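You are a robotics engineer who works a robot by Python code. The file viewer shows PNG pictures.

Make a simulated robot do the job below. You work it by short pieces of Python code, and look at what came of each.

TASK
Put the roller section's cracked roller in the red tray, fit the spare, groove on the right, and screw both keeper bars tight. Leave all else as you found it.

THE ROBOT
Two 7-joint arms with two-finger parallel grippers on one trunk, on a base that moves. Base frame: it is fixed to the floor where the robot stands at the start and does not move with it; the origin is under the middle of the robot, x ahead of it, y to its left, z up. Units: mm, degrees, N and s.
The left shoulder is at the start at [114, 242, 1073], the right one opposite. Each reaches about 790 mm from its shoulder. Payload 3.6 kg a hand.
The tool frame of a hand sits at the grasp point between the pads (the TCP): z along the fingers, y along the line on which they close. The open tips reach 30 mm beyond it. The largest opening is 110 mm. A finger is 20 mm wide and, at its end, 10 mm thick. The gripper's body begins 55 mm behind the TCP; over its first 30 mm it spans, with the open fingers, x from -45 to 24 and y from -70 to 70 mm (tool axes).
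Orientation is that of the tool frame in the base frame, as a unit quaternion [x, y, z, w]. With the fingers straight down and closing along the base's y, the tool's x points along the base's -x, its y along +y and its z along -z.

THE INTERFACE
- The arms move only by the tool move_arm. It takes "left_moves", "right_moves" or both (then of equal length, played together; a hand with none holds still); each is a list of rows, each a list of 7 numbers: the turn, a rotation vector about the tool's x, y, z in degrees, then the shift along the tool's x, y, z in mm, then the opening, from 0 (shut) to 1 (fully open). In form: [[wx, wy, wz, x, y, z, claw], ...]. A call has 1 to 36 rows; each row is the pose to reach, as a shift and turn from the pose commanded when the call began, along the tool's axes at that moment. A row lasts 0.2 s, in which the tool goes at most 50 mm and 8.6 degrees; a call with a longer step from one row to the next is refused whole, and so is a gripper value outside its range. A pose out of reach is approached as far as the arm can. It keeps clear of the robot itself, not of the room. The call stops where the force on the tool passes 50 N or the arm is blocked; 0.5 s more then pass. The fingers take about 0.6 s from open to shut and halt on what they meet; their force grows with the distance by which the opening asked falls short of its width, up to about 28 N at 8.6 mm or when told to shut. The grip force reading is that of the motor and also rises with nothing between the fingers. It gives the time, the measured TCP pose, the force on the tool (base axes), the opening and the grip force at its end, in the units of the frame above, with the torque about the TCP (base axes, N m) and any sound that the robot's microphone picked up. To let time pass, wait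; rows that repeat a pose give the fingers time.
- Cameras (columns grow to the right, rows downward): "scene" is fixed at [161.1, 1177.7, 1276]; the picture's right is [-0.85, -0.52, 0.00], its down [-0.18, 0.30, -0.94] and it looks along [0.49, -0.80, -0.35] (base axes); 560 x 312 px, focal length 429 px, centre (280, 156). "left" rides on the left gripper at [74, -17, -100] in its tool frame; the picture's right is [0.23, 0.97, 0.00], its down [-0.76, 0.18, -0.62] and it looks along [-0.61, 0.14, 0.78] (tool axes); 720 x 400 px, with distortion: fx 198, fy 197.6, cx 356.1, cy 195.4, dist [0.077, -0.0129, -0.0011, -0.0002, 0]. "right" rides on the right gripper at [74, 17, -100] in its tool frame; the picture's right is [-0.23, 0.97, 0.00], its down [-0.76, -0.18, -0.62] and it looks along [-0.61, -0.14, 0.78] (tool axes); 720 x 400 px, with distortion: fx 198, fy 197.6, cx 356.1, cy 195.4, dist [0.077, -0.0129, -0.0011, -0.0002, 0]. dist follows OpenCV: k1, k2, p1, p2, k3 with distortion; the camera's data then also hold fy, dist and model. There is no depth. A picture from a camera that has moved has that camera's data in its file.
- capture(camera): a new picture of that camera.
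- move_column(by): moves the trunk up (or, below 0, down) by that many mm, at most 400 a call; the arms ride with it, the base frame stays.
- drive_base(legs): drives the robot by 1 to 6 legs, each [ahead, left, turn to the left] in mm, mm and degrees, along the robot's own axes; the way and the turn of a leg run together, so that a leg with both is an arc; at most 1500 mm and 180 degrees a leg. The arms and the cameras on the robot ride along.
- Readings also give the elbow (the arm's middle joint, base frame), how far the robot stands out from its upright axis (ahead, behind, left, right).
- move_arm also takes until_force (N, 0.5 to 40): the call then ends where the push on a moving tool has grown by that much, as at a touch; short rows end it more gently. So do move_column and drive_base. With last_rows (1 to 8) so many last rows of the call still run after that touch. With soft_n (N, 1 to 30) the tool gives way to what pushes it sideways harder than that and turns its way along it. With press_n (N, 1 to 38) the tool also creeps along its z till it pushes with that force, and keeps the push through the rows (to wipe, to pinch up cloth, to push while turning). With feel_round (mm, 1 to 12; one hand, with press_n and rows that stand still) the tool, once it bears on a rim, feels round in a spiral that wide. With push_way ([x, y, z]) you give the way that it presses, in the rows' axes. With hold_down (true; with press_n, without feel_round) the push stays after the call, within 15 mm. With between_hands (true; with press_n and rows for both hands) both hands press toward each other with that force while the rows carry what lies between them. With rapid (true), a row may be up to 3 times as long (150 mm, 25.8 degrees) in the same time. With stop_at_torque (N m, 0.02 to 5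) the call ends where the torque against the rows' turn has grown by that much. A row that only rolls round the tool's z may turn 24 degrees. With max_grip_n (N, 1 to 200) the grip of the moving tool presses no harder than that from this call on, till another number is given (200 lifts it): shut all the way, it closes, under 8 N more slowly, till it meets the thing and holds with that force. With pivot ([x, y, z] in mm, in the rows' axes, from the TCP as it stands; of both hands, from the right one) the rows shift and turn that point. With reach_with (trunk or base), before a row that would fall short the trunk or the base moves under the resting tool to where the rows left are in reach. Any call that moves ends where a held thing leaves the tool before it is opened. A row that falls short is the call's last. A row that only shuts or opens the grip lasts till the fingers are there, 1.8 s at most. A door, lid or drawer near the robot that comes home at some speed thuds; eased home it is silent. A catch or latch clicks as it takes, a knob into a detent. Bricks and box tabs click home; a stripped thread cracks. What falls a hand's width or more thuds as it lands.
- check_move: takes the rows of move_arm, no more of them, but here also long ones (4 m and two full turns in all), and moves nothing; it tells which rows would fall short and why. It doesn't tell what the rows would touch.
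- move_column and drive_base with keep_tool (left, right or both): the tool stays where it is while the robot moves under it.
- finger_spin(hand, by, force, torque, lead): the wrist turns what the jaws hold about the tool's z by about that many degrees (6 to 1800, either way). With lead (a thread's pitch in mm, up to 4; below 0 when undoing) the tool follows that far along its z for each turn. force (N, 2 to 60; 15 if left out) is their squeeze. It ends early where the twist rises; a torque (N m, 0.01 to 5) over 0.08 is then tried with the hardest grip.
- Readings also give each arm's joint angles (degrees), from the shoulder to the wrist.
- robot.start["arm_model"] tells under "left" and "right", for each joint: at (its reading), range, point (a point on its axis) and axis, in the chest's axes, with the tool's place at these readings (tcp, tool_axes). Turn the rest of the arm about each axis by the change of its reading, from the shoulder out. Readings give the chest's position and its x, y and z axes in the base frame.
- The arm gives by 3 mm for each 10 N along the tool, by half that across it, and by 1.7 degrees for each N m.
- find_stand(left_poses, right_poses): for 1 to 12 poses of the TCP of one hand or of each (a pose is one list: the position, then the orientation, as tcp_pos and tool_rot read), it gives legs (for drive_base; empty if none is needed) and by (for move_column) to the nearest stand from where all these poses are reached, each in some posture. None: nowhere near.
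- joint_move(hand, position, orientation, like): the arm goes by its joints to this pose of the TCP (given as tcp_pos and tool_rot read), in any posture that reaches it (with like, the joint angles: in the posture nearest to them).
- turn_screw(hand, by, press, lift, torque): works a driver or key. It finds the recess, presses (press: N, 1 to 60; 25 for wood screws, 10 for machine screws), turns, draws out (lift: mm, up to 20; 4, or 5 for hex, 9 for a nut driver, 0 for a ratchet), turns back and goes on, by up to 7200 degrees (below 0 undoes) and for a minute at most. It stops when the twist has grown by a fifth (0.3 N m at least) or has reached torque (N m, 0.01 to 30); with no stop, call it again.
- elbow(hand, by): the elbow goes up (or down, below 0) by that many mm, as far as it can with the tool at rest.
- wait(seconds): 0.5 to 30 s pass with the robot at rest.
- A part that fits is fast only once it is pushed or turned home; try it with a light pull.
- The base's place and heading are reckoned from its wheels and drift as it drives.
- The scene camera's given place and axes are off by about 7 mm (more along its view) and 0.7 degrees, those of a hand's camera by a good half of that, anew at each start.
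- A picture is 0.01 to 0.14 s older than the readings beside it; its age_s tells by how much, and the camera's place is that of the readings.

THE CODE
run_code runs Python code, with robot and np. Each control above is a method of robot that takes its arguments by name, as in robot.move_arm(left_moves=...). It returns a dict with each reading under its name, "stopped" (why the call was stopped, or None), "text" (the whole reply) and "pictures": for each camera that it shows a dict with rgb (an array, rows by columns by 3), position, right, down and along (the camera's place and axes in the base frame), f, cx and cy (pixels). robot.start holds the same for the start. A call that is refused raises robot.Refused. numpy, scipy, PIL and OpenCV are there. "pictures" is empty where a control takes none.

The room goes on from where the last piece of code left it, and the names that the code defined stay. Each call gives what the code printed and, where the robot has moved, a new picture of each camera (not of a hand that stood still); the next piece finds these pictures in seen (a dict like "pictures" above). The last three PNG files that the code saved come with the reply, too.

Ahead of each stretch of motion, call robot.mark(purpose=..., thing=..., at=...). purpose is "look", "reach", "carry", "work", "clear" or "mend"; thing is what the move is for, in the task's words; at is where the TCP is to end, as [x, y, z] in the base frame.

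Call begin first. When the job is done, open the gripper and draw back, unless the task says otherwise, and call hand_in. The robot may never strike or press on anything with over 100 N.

Request:
begin()

```text
The code runs in /workdir/runs/start0.
time: 0.0
left_tcp_pos: [351.2, 399.7, 1072.3]
left_tool_rot: [0.0, 1.0, 0.0, 0.001]
left_wrist_force: [-0.5, 0.2, -0.6]
left_torque: [0.03, 0.0, 0.0]
left_grip_width: 110.2
left_grasp_force: 0.0
left_joint angles: [34.7, 133.0, -6.8, 122.2, 163.4, -99.0, 49.3]
left_elbow: [69.4, 471.2, 1281.1]
right_tcp_pos: [412.2, 1.9, 1063.0]
right_tool_rot: [0.0, 1.0, 0.0, -0.001]
right_wrist_force: [0.2, 0.1, -0.1]
right_torque: [-0.01, -0.01, 0.0]
right_grip_width: 110.1
right_grasp_force: 0.1
right_joint angles: [136.0, 13.4, -89.5, 101.7, -95.3, 111.3, -127.4]
right_elbow: [381.1, -283.9, 1232.0]
trunk travel left (down, up): [-191.0, 572.0]
robot x, y, heading: [-1.4, -1.1, -0.1]
stands out: [471.0, 270.0, 548.0, 335.0]
chest position: [95.0, -1.1, 1077.4]
chest axes: [[0.9649, 0.0, -0.2626], [0.0, 1.0, -0.0002], [0.2626, 0.0002, 0.9649]]
at 0 s; pictures: scene, right, left
```

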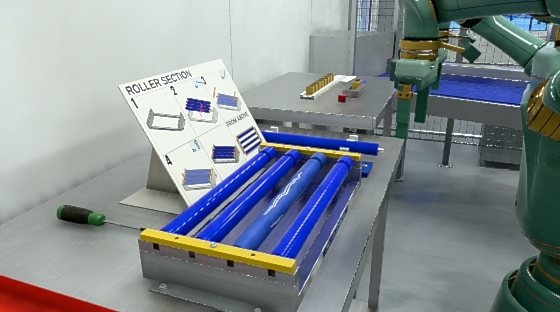

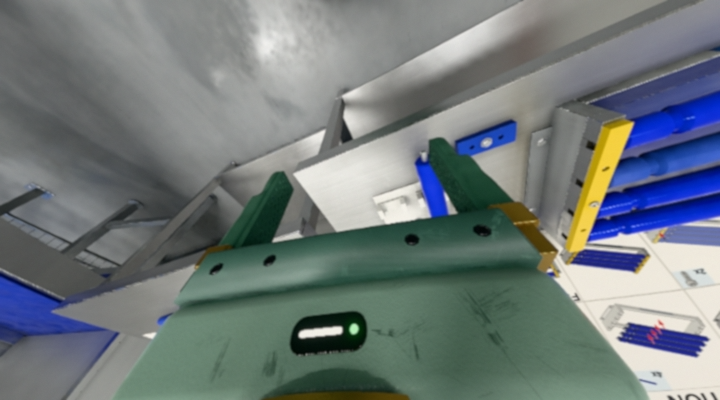

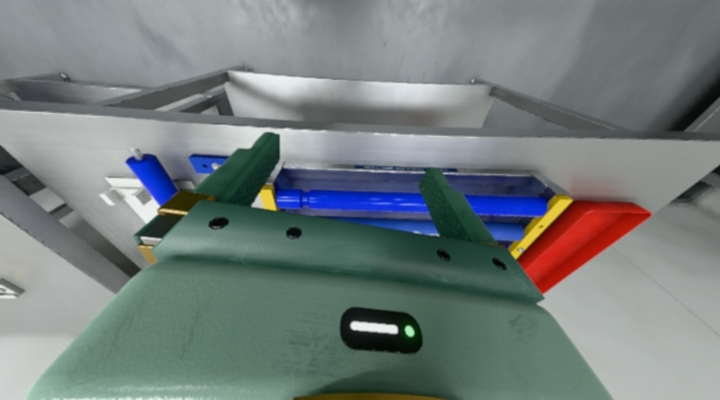

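```python
import cv2, json
from PIL import Image
print(robot.start.keys())
P=robot.start['pictures']
for k,v in P.items():
    print(k,{a:(b if a!='rgb' else b.shape) for a,b in v.items()})
print(robot.start['arm_model'])
def save(img,name,scale=1,crop=None):
    im=np.array(img)
    if crop is not None:
        x0,y0,x1,y1=crop; im=im[y0:y1,x0:x1]
    im=cv2.resize(im,None,fx=scale,fy=scale,interpolation=cv2.INTER_CUBIC)
    Image.fromarray(im).save(name)
save(P['scene']['rgb'],'s0.png',3)
save(P['scene']['rgb'],'s1.png',7,(110,50,290,210))
save(P['right']['rgb'][::-1,::-1],'r0.png',4,(0,0,400,340))
```

```text
dict_keys(['stopped', 'text', 'time', 'left_tcp_pos', 'left_tool_rot', 'left_wrist_force', 'left_torque', 'left_grip_width', 'left_grasp_force', 'left_joint angles', 'left_elbow', 'right_tcp_pos', 'right_tool_rot', 'right_wrist_force', 'right_torque', 'right_grip_width', 'right_grasp_force', 'right_joint angles', 'right_elbow', 'trunk travel left (down, up)', 'robot x, y, heading', 'stands out', 'chest position', 'chest axes', 'pictures', 'arm_model'])
scene {'position': array([ 161.1, 1177.7, 1276. ]), 'right': array([-0.854 , -0.5203,  0.    ]), 'down': array([-0.1835,  0.3012, -0.9357]), 'along': array([ 0.4868, -0.7991, -0.3527]), 'f': 428.6, 'cx': 280.0, 'cy': 156.0, 'age_s': 0.048, 'rgb': (312, 560, 3)}
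right {'position': array([ 337.7,   17. , 1163.2]), 'right': array([ 2.278e-01,  9.737e-01, -1.000e-04]), 'down': array([ 0.7633, -0.1786,  0.6209]), 'along': array([ 0.6046, -0.1415, -0.7839]), 'f': 198.0, 'cx': 356.1, 'cy': 195.4, 'fy': 197.6, 'dist': array([ 0.077 , -0.0129, -0.0011, -0.0002,  0.    ]), 'model': 'radial', 'age_s': 0.029, 'rgb': (400, 720, 3)}
left {'position': array([ 277.7,  381.9, 1171.5]), 'right': array([-2.286e-01,  9.735e-01,  7.000e-04]), 'down': array([0.7609, 0.1781, 0.6239]), 'along': array([ 0.6073,  0.1431, -0.7815]), 'f': 198.0, 'cx': 356.1, 'cy': 195.4, 'fy': 197.6, 'dist': array([ 0.077 , -0.0129, -0.0011, -0.0002,  0.    ]), 'model': 'radial', 'age_s': 0.03, 'rgb': (400, 720, 3)}
{'left': {'at': [34.72, 133.01, -6.8, 122.17, 163.38, -99.05, 49.31], 'range': [[-66.0, 170.0], [-23.0, 147.0], [-147.0, 147.0], [2.0, 144.0], [-164.0, 164.0], [-164.0, 164.0], [-172.0, 172.0]], 'point': [[19.4, 173.5, 0.2], [19.4, 241.5, 0.2], [-17.0, 310.0, 52.7], [-76.7, 472.0, 189.5], [13.7, 461.7, 222.1], [197.6, 398.9, 245.7], [212.2, 398.9, 192.7]], 'axis': [[0.0, -1.0, -0.0002], [0.8216, -0.0001, 0.57], [0.3889, -0.7311, -0.5606], [0.3166, 0.6774, -0.664], [-0.9394, 0.321, -0.1204], [-0.7651, -0.5655, 0.3079], [-0.2648, -0.0012, 0.9643]], 'slides': [False, False, False, False, False, False, False], 'tcp': [248.0, 399.1, 62.5], 'tool_axes': [[-0.9643, -0.0006, -0.2648], [-0.0009, 1.0, 0.001], [0.2648, 0.0012, -0.9643]]}, 'right': {'at': [135.96, 13.37, -89.51, 101.67, -95.3, 111.29, -127.4], 'range': [[-66.0, 170.0], [-23.0, 147.0], [-147.0, 147.0], [2.0, 144.0], [-164.0, 164.0], [-164.0, 164.0], [-172.0, 172.0]], 'point': [[19.4, -173.9, 0.1], [19.4, -241.9, 0.1], [82.6, -263.5, 65.6], [234.8, -285.7, 223.4], [256.3, -194.4, 247.0], [259.2, 1.3, 252.3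], [273.6, 1.3, 199.2]], 'axis': [[0.0, -1.0, -0.0002], [0.7192, 0.0001, -0.6948], [0.676, -0.2313, 0.6997], [-0.7206, -0.0084, 0.6933], [0.0146, 0.9995, 0.0273], [-0.5328, 0.5263, -0.6627], [0.262, 0.0004, -0.9651]], 'slides': [False, False, False, False, False, False, False], 'tcp': [309.0, 1.4, 68.9], 'tool_axes': [[-0.9651, 0.0001, -0.262], [0.0, 1.0, 0.0004], [0.262, 0.0004, -0.9651]]}}
at 0 s; pictures: s0.png, s1.png, r0.png
```

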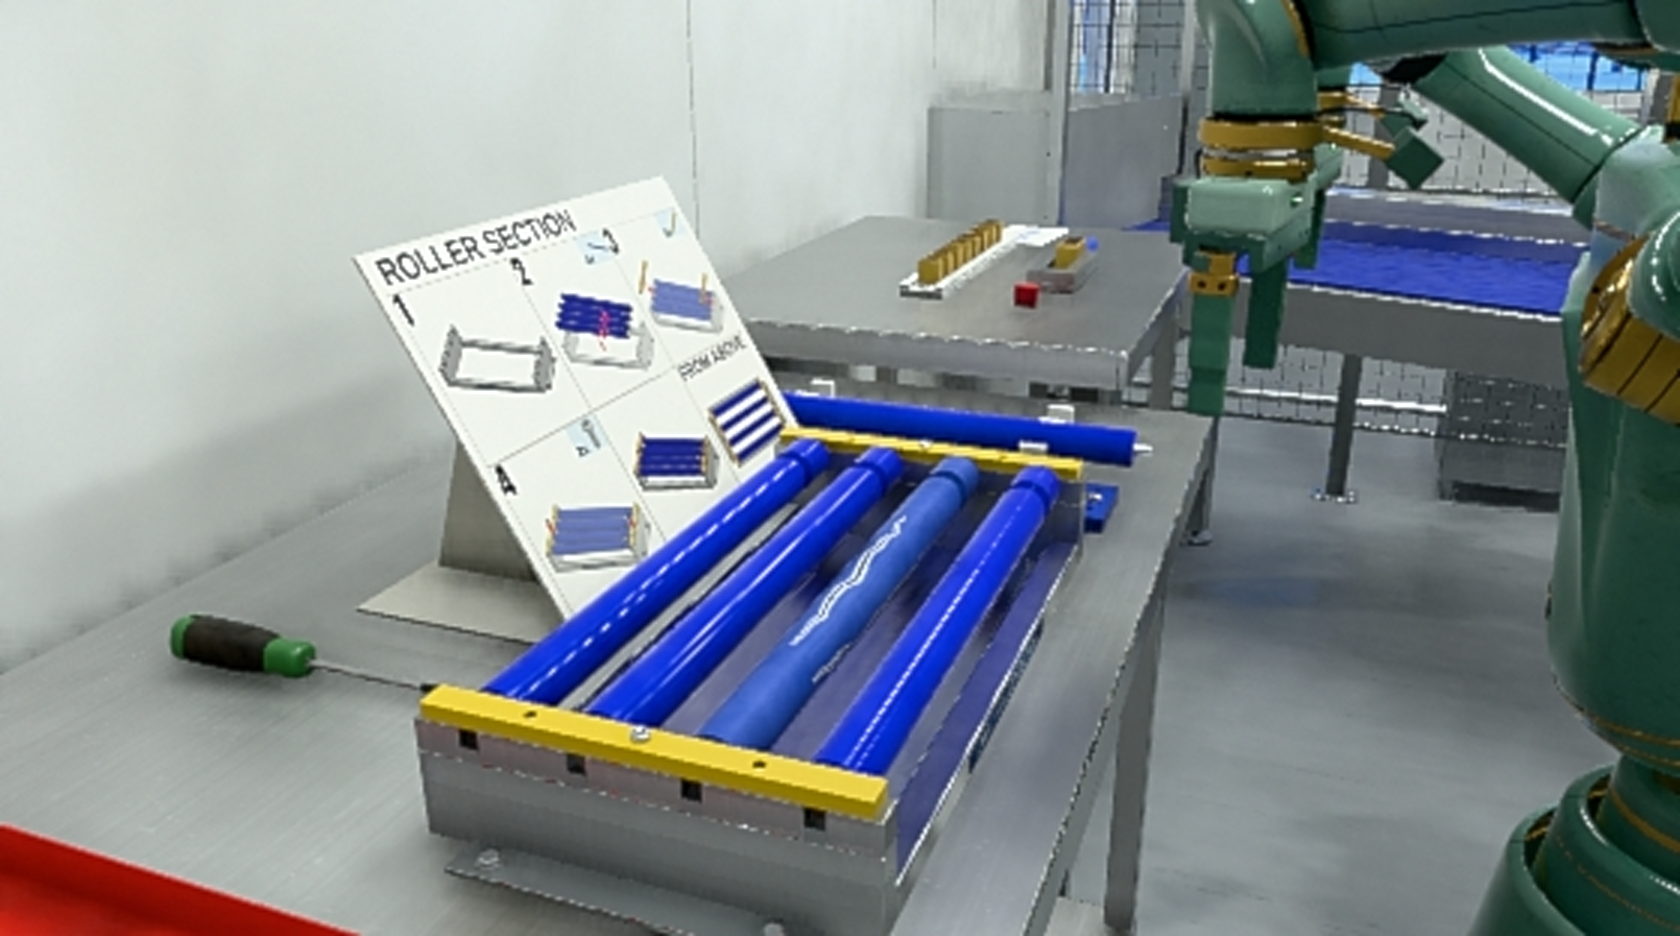

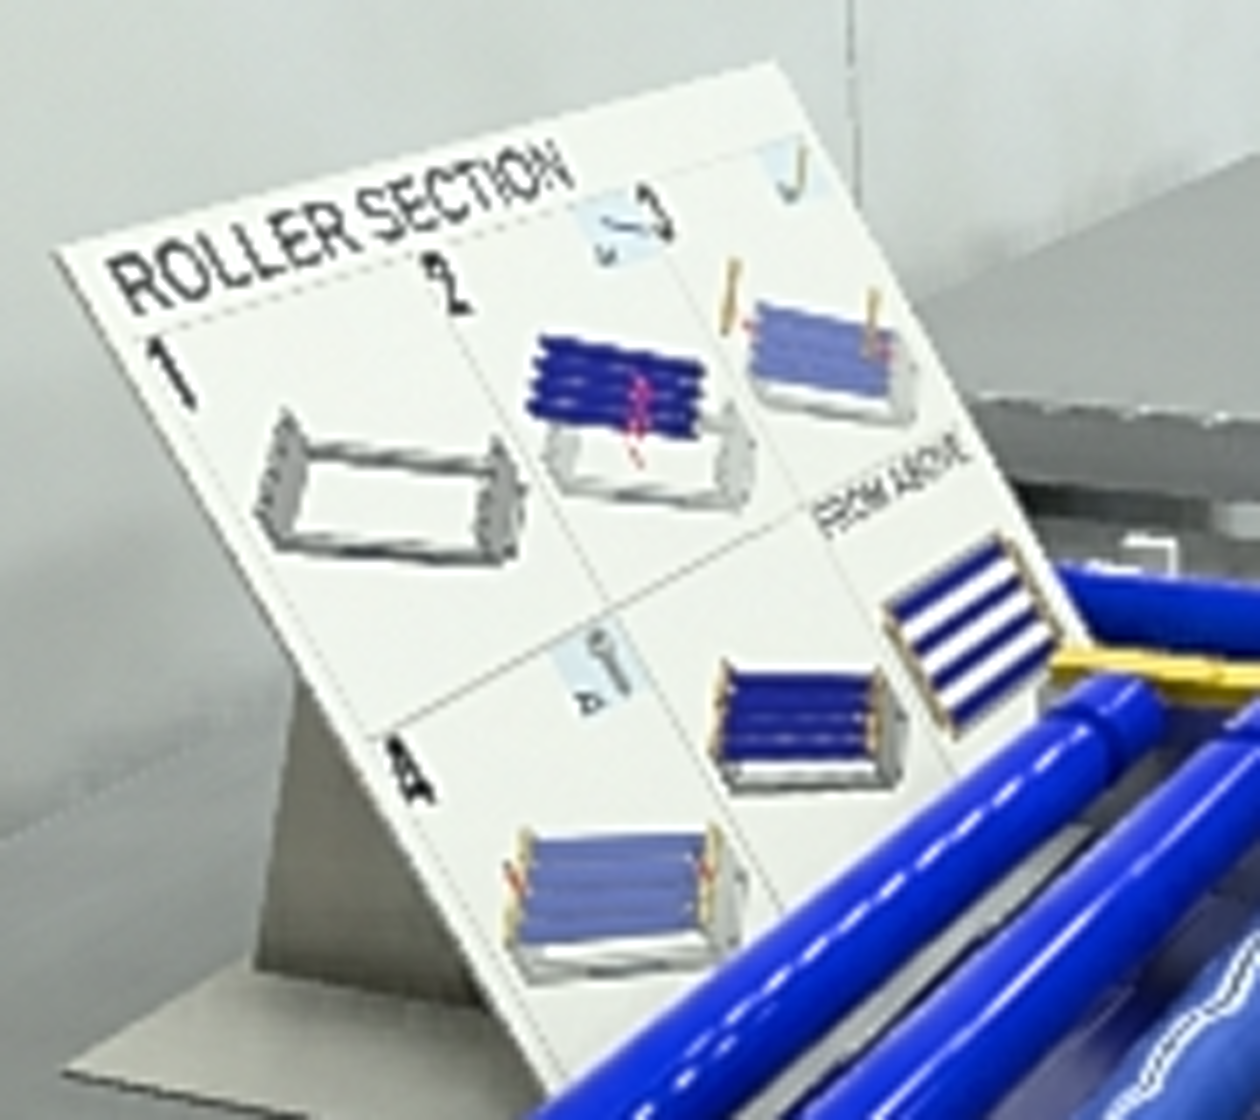

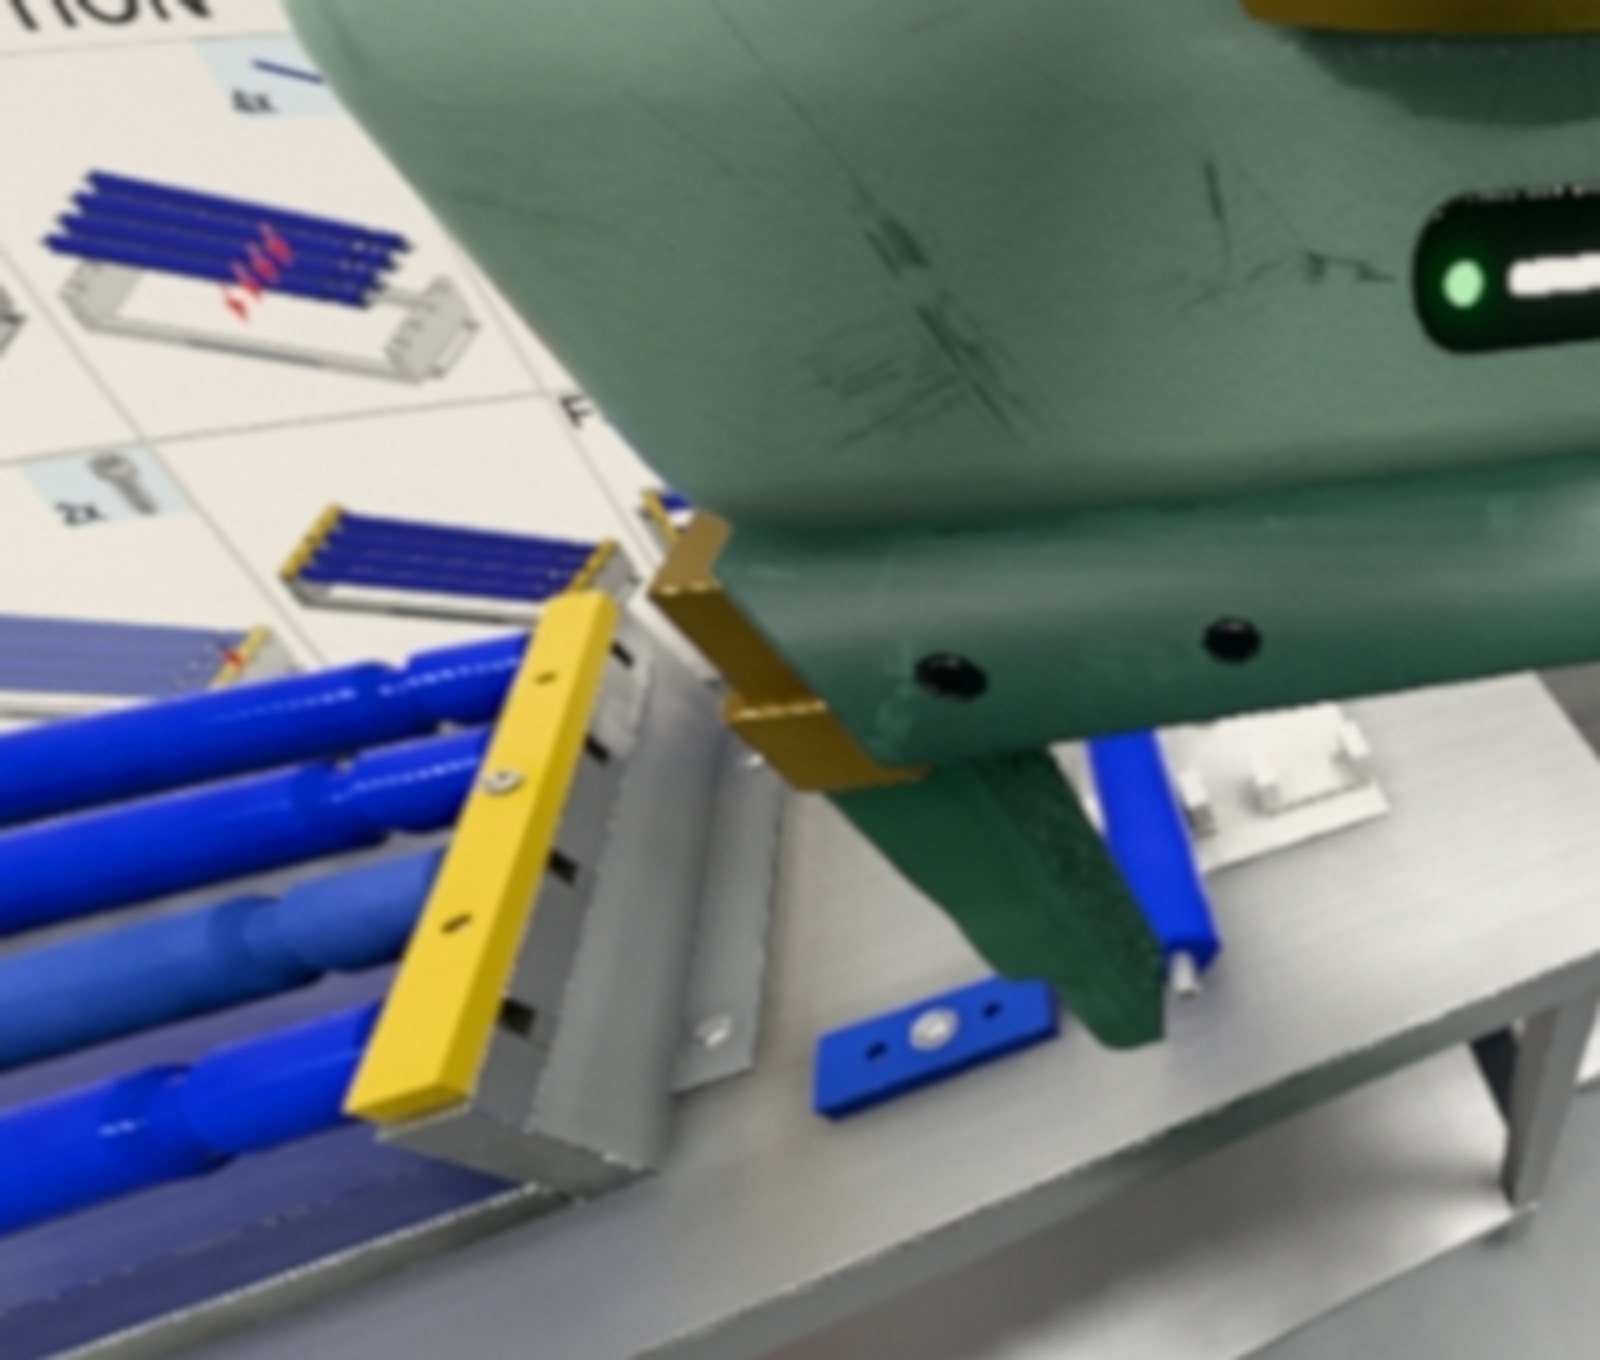

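```python
from scipy.spatial.transform import Rotation as Rot, Slerp
def K_of(c):
    return np.array([[c['f'],0,c['cx']],[0,c.get('fy',c['f']),c['cy']],[0,0,1.]])
def Rc(c):
    return np.array([c['right'],c['down'],c['along']]).T
def ray(c,u,v):
    d=np.array(c.get('dist',np.zeros(5)),float)
    p=cv2.undistortPointsIter(np.array([[[u,v]]],float),K_of(c),d,None,None,(cv2.TERM_CRITERIA_COUNT|cv2.TERM_CRITERIA_EPS,100,1e-9))[0,0]
    r=Rc(c)@np.array([p[0],p[1],1.]); return np.array(c['position'],float),r/np.linalg.norm(r)
def onz(c,u,v,z):
    o,r=ray(c,u,v); return o+r*(z-o[2])/r[2]
def proj(c,X):
    X=np.atleast_2d(np.array(X,float)); Q=(X-c['position'])@Rc(c)
    d=np.array(c.get('dist',np.zeros(5)),float)
    p,_=cv2.projectPoints(Q,np.zeros(3),np.zeros(3),K_of(c),d); return p[:,0,:]
def tri(obs):
    A=np.zeros((3,3));b=np.zeros(3);rs=[]
    for c,u,v in obs:
        o,r=ray(c,u,v);M=np.eye(3)-np.outer(r,r);A+=M;b+=M@o;rs.append((o,M))
    X=np.linalg.solve(A,b)
    return X.round(1),[round(float(np.linalg.norm(M@(X-o))),1) for o,M in rs]
def zoom(c,name,crop,scale,flip=False,step=10):
    x0,y0,x1,y1=crop
    im=np.array(c['rgb'] if isinstance(c,dict) else c)[y0:y1,x0:x1]
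    im=cv2.resize(im,None,fx=scale,fy=scale,interpolation=cv2.INTER_CUBIC).copy()
    for x in range((x0//step+1)*step,x1,step):
        X=int((x-x0+0.5)*scale); cv2.line(im,(X,0),(X,8),(255,0,0),1); cv2.putText(im,str(x),(X-12,20),0,0.38,(255,0,0),1)
    for y in range((y0//step+1)*step,y1,step):
        Y=int((y-y0+0.5)*scale); cv2.line(im,(0,Y),(8,Y),(255,0,0),1); cv2.putText(im,str(y),(10,Y+4),0,0.38,(255,0,0),1)
    for x in range((x0//step+1)*step,x1,step):
        for y in range((y0//step+1)*step,y1,step):
            cv2.circle(im,(int((x-x0+0.5)*scale),int((y-y0+0.5)*scale)),1,(255,0,0),-1)
    Image.fromarray(im).save(name)
np.set_printoptions(suppress=True,precision=2)
S0,R0,L0=P['scene'],P['right'],P['left']
zoom(S0,'a.png',(130,120,400,312),6)
zoom(R0,'b.png',(360,80,660,280),5)
zoom(L0,'c.png',(400,150,680,310),6)
```

```text
at 0 s; pictures: a.png, b.png, c.png
```

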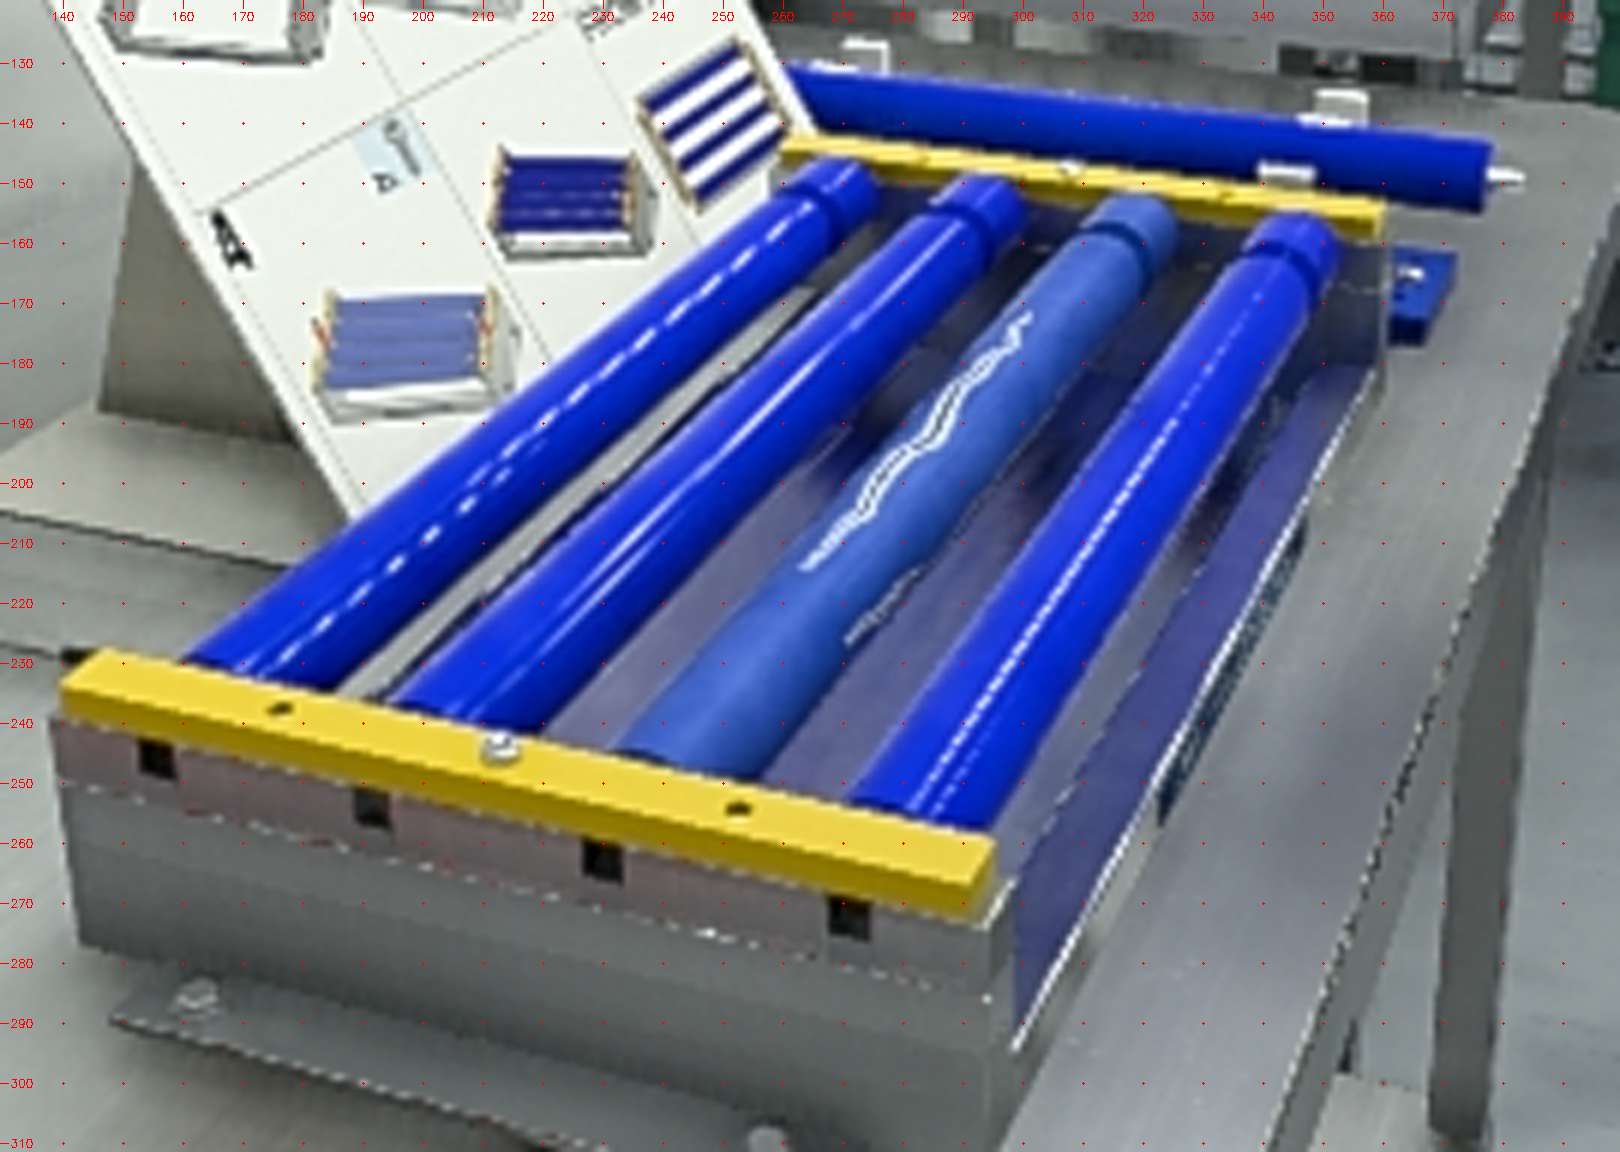

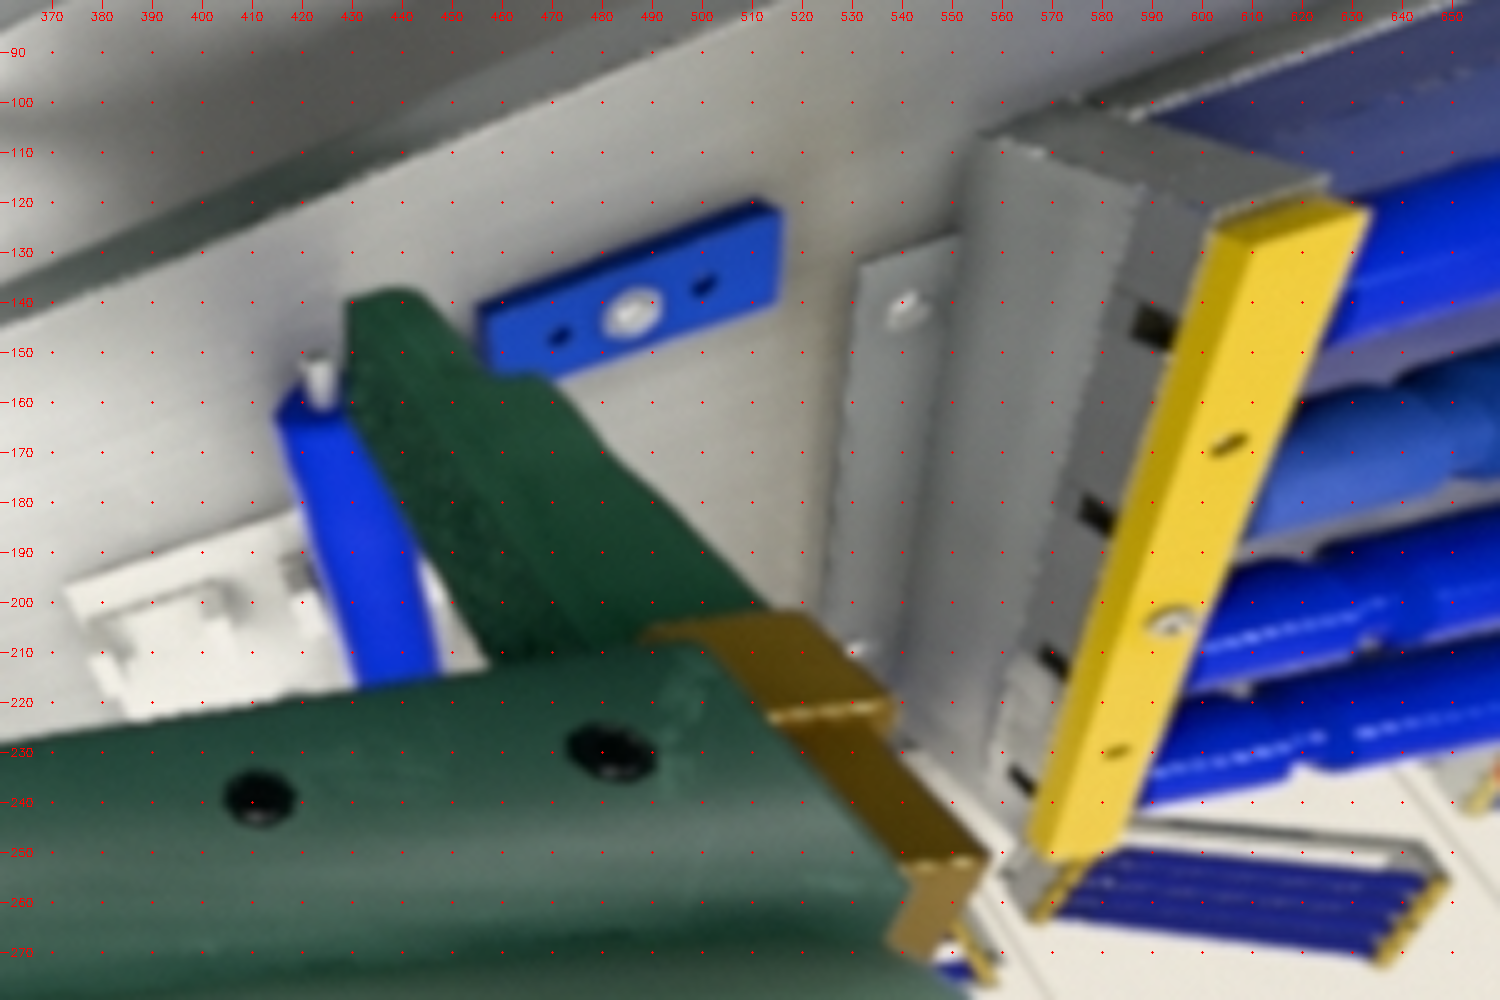

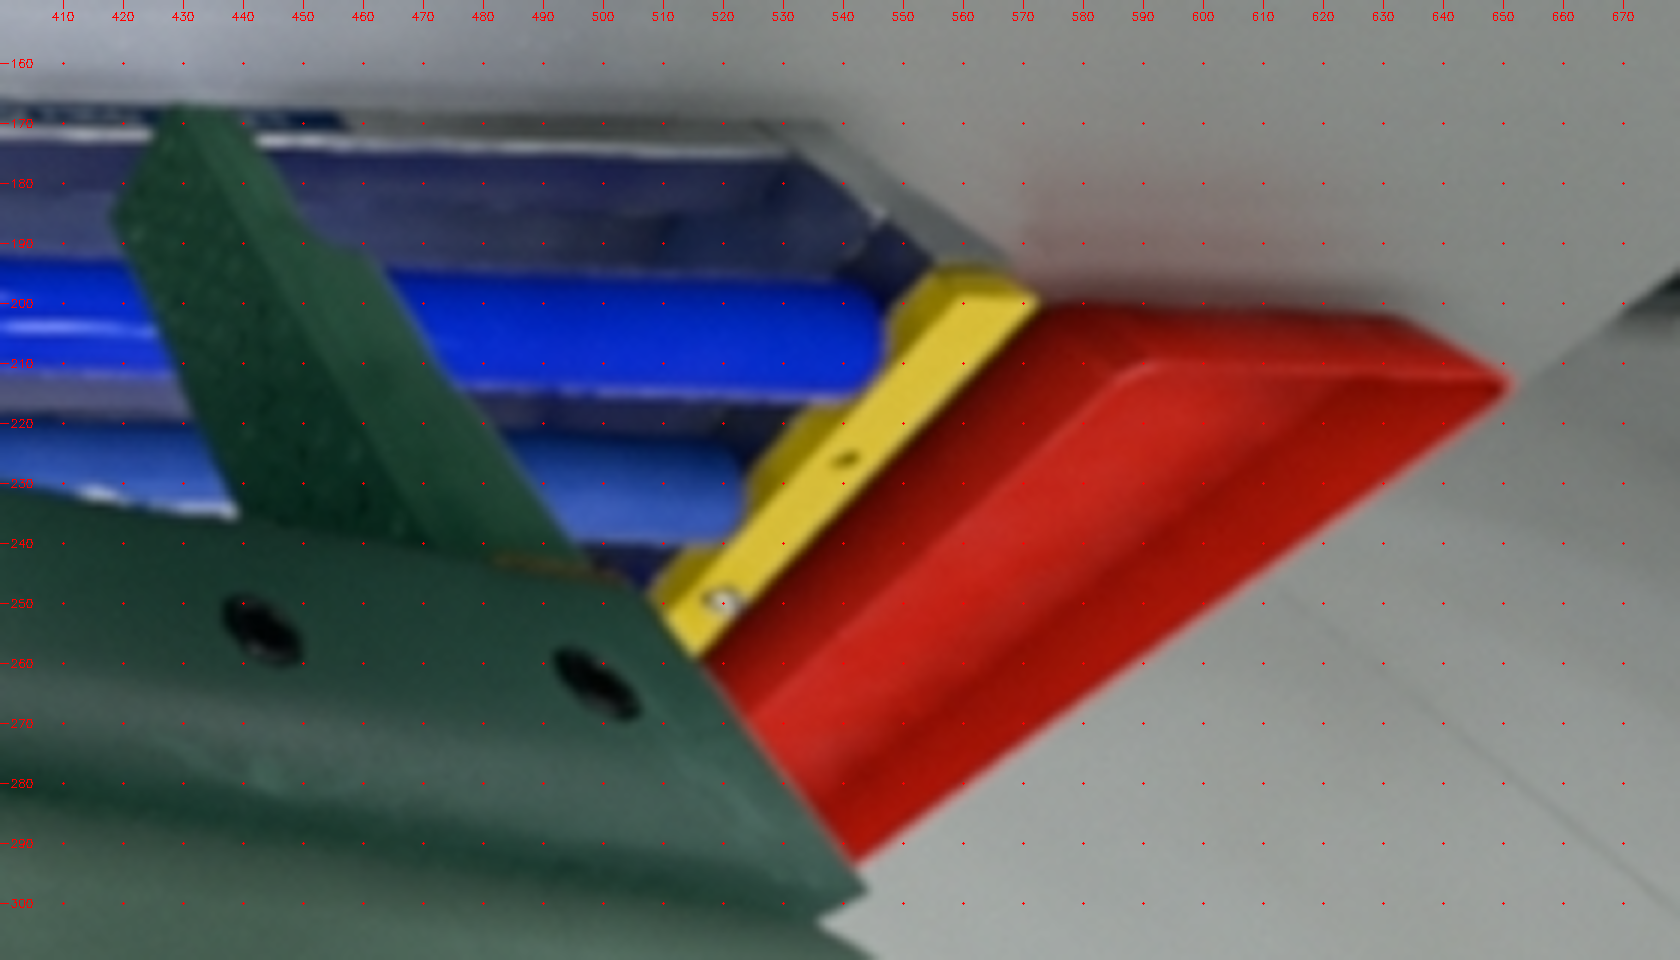

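```python
print('Lscrew',tri([(S0,212.7,243.5),(L0,520,249.7)]))
print('Lhole near',tri([(S0,252.5,254.2),(L0,540.5,226)]))
print('Lbar near outer top',tri([(S0,291,266.5),(L0,573,199.5)]))
print('Lbar near inner top',tri([(S0,295.3,259.5),(L0,559,198.5)]))
print('Rscrew',tri([(S0,307.7,147.3),(R0,593.8,204)]))
print('Rhole near',tri([(S0,333.7,152),(R0,605.4,168.5)]))
print('Rhole far',tri([(S0,283,146),(R0,583,230)]))
print('Rbar near outer top',tri([(S0,360.3,153),(R0,610,129)]))
print('Rbar near inner top',tri([(S0,359.5,155.3),(R0,633.5,122)]))
print('block bolt',tri([(S0,364.5,165),(R0,486,142)]))
print('spare tip',tri([(S0,383.5,149),(R0,423,151.5),(L0,134,150)]))
print('foot bolt',tri([(R0,540.5,141.5),(L0,232,170)]))
zoom(L0,'a.png',(80,120,320,260),6)
zoom(S0,'b.png',(0,170,200,312),7)
```

```text
Lscrew (array([528.3, 762.4, 929.5]), [3.2, 3.2])
Lhole near (array([465. , 750.8, 926.9]), [2.7, 2.7])
Lbar near outer top (array([403.4, 748. , 927.6]), [2.2, 2.2])
Lbar near inner top (array([407. , 729.3, 926.5]), [2.4, 2.4])
Rscrew (array([612.9, 306.7, 929.3]), [0.3, 0.3])
Rhole near (array([549.8, 295.4, 926.5]), [0.7, 0.7])
Rhole far (array([675.6, 319.4, 925.8]), [0.6, 0.6])
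Rbar near outer top (array([491.5, 273.4, 927.9]), [0.3, 0.3])
Rbar near inner top (array([487.2, 290.8, 929. ]), [0.9, 0.9])
block bolt (array([511.4, 182.9, 862.7]), [0.9, 0.9])
spare tip (array([495.9,  86.9, 878.8]), [2.2, 1.2, 2.6])
foot bolt (array([498.8, 228. , 895.9]), [9.6, 9.6])
at 0 s; pictures: a.png, b.png
```

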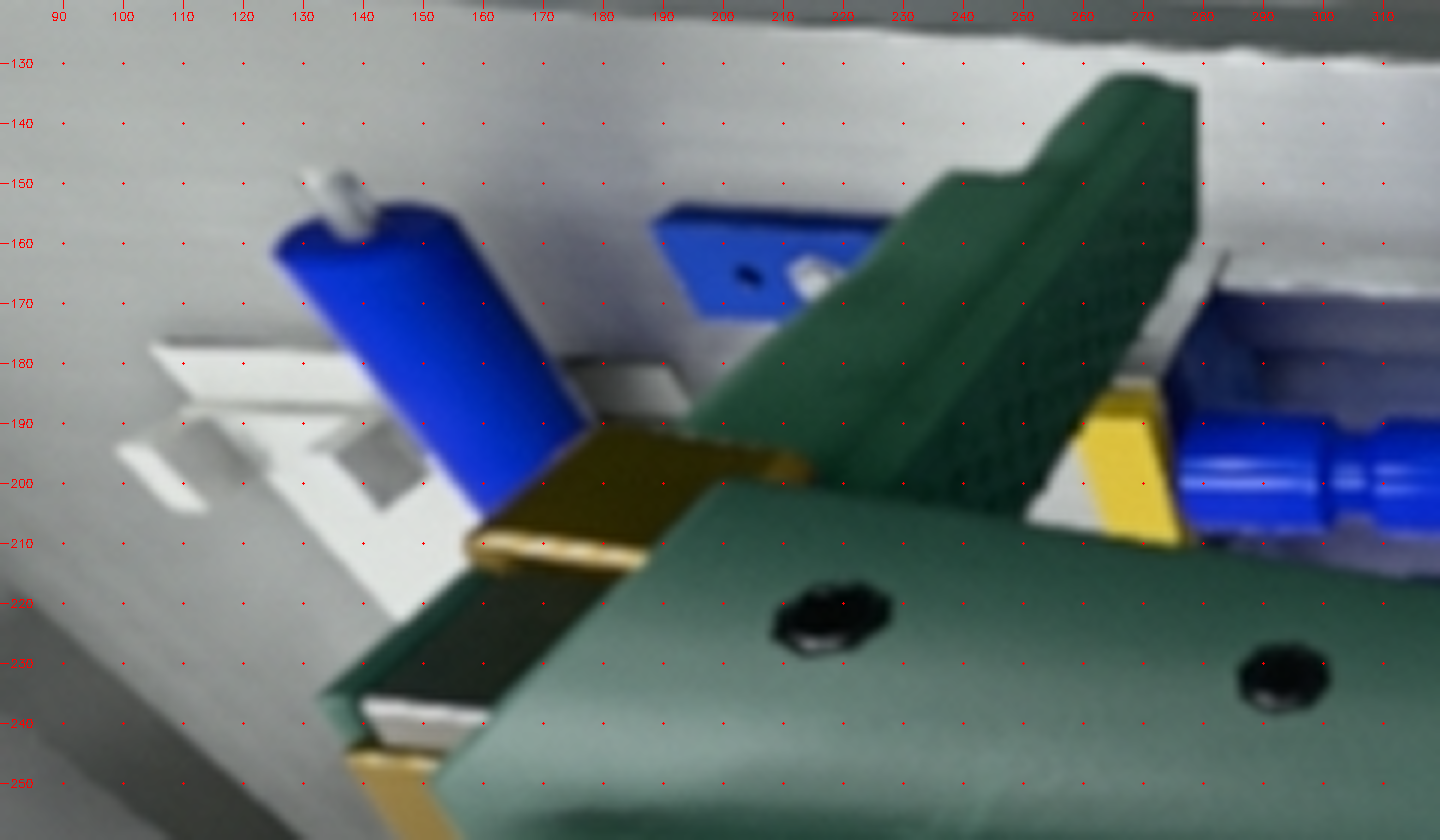

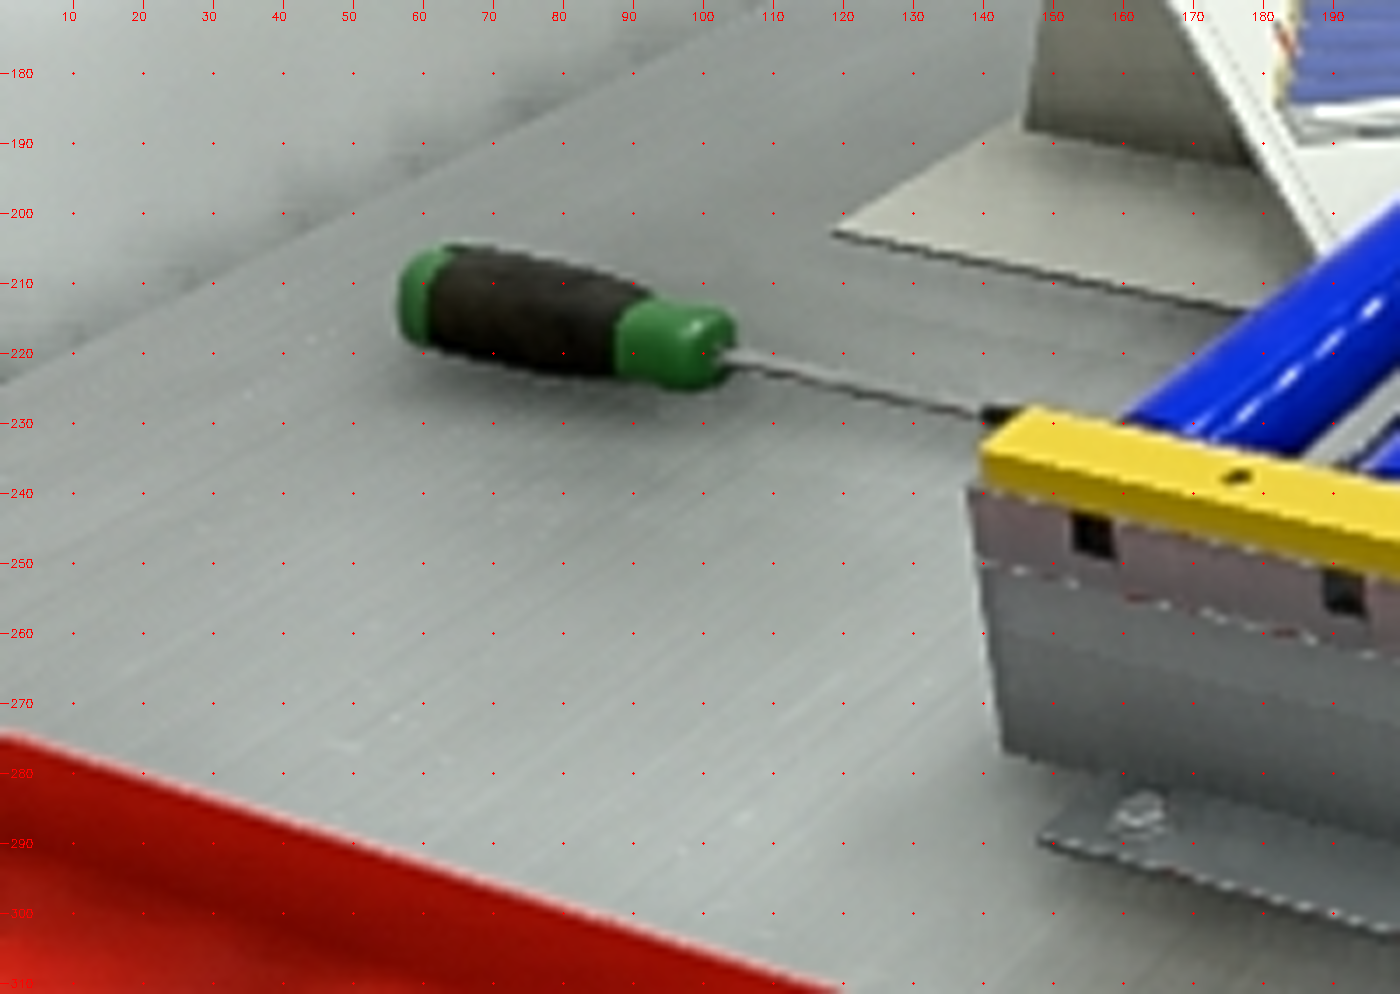

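```python
print('table corner',tri([(S0,404.5,139),(R0,293,173)]))
print('rack corner',tri([(L0,104,177),(R0,372,197)]))
print('block hole R',tri([(L0,204,165.3),(R0,471.5,147)]))
print('block corner',tri([(L0,188,156.5),(R0,457,142.5),(S0,372,161.5)]))
print('block corner bottom',tri([(R0,511.5,119),(S0,366.5,177)]))
zt=845
for n,(u,v,z) in dict(hend=(58,212,zt+16),hfront=(102,220,zt+14),bit=(141,228.7,zt+10),cardfoot=(118.5,203,zt),cardfoot2=(178,214,zt),footcorner=(148,289.5,zt+3),tray1=(0,274,zt+35),tray2=(120,311,zt+35),back1=(0,225,zt),back2=(100,175,zt),front1=(345,310,zt),front2=(390,176,zt)).items():
    print(n,onz(S0,u,v,z))
for n,(u,v,z) in dict(trayc=(651,213.5,zt+35),trayb=(632,202,zt),trayd=(542,293,zt+35),traye=(591,210,zt+35),trayf=(575,200,zt),trayg=(525,269,zt+35),edge=(680,194,zt),fe=(300,129,zt),fe2=(600,140,zt)).items():
    print(n,onz(L0,u,v,z))
def topview(c,z,x0,x1,y0,y1,res=1.0):
    xs=np.arange(x1,x0,-res); ys=np.arange(y1,y0,-res)
    X,Y=np.meshgrid(xs,ys,indexing='ij'); Pn=np.stack([X,Y,np.full_like(X,z)],-1).reshape(-1,3)
    Q=(Pn-c['position'])@Rc(c); a=Q[:,0]/Q[:,2]; b=Q[:,1]/Q[:,2]; r2=a*a+b*b
    k=np.array(c.get('dist',np.zeros(5)),float)
    f=1+k[0]*r2+k[1]*r2*r2
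    u=c['f']*(a*f+2*k[2]*a*b+k[3]*(r2+2*a*a))+c['cx']; v=c.get('fy',c['f'])*(b*f+k[2]*(r2+2*b*b)+2*k[3]*a*b)+c['cy']
    bad=(Q[:,2]<=0)|(r2>5); u[bad]=-10; v[bad]=-10
    im=cv2.remap(np.array(c['rgb']),u.reshape(X.shape).astype('f4'),v.reshape(X.shape).astype('f4'),cv2.INTER_CUBIC)
    st=100 if res>=0.7 else (20 if res>0.12 else 10)
    for x in range(int(x0//st+1)*st,int(x1),st):
        cv2.putText(im,str(x),(0,int((x1-x)/res)+4),0,0.4,(255,0,255),1)
        for y in range(int(y0//st+1)*st,int(y1),st):
            cv2.circle(im,(int((y1-y)/res),int((x1-x)/res)),1,(255,0,255),-1)
    for y in range(int(y0//st+1)*st,int(y1),st):
        cv2.putText(im,str(y),(int((y1-y)/res)-12,12),0,0.4,(255,0,255),1)
    return im
Image.fromarray(topview(S0,zt,250,1250,-200,1200)).save('a.png')
Image.fromarray(topview(L0,zt,250,1250,-200,1200)).save('b.png')
Image.fromarray(topview(R0,zt,250,1250,-200,1200)).save('c.png')
```

```text
table corner (array([ 501.5, -143.1,  844. ]), [3.0, 3.0])
rack corner (array([590. ,  -9. , 850.4]), [0.2, 0.2])
block hole R (array([517.8, 165.4, 857.6]), [0.8, 0.8])
block corner (array([504.8, 143.5, 858.6]), [1.7, 0.8, 1.4])
block corner bottom (array([490.7, 220.5, 847.4]), [1.0, 1.0])
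hend [952.   749.34 861.  ]
hfront [850.48 722.07 859.  ]
bit [764.21 700.84 855.  ]
cardfoot [907.48 638.12 845.  ]
cardfoot2 [759.24 607.15 845.  ]
footcorner [621.33 815.55 848.  ]
tray1 [806.18 933.56 880.  ]
tray2 [584.69 893.52 880.  ]
back1 [1030.37  826.02  845.  ]
back2 [1076.64  557.48  845.  ]
front1 [343.38 696.1  845.  ]
front2 [442.8  178.85 845.  ]
trayc [422.75 974.93 880.  ]
trayb [423.57 979.86 845.  ]
trayd [ 729.45 1027.88  880.  ]
traye [439.1  868.68 880.  ]
trayf [442.94 874.21 845.  ]
trayg [638.29 901.1  880.  ]
edge [ 388.57 1041.66  845.  ]
fe [416.25 319.92 845.  ]
fe2 [329.9  800.26 845.  ]
at 0 s; pictures: a.png, b.png, c.png
```

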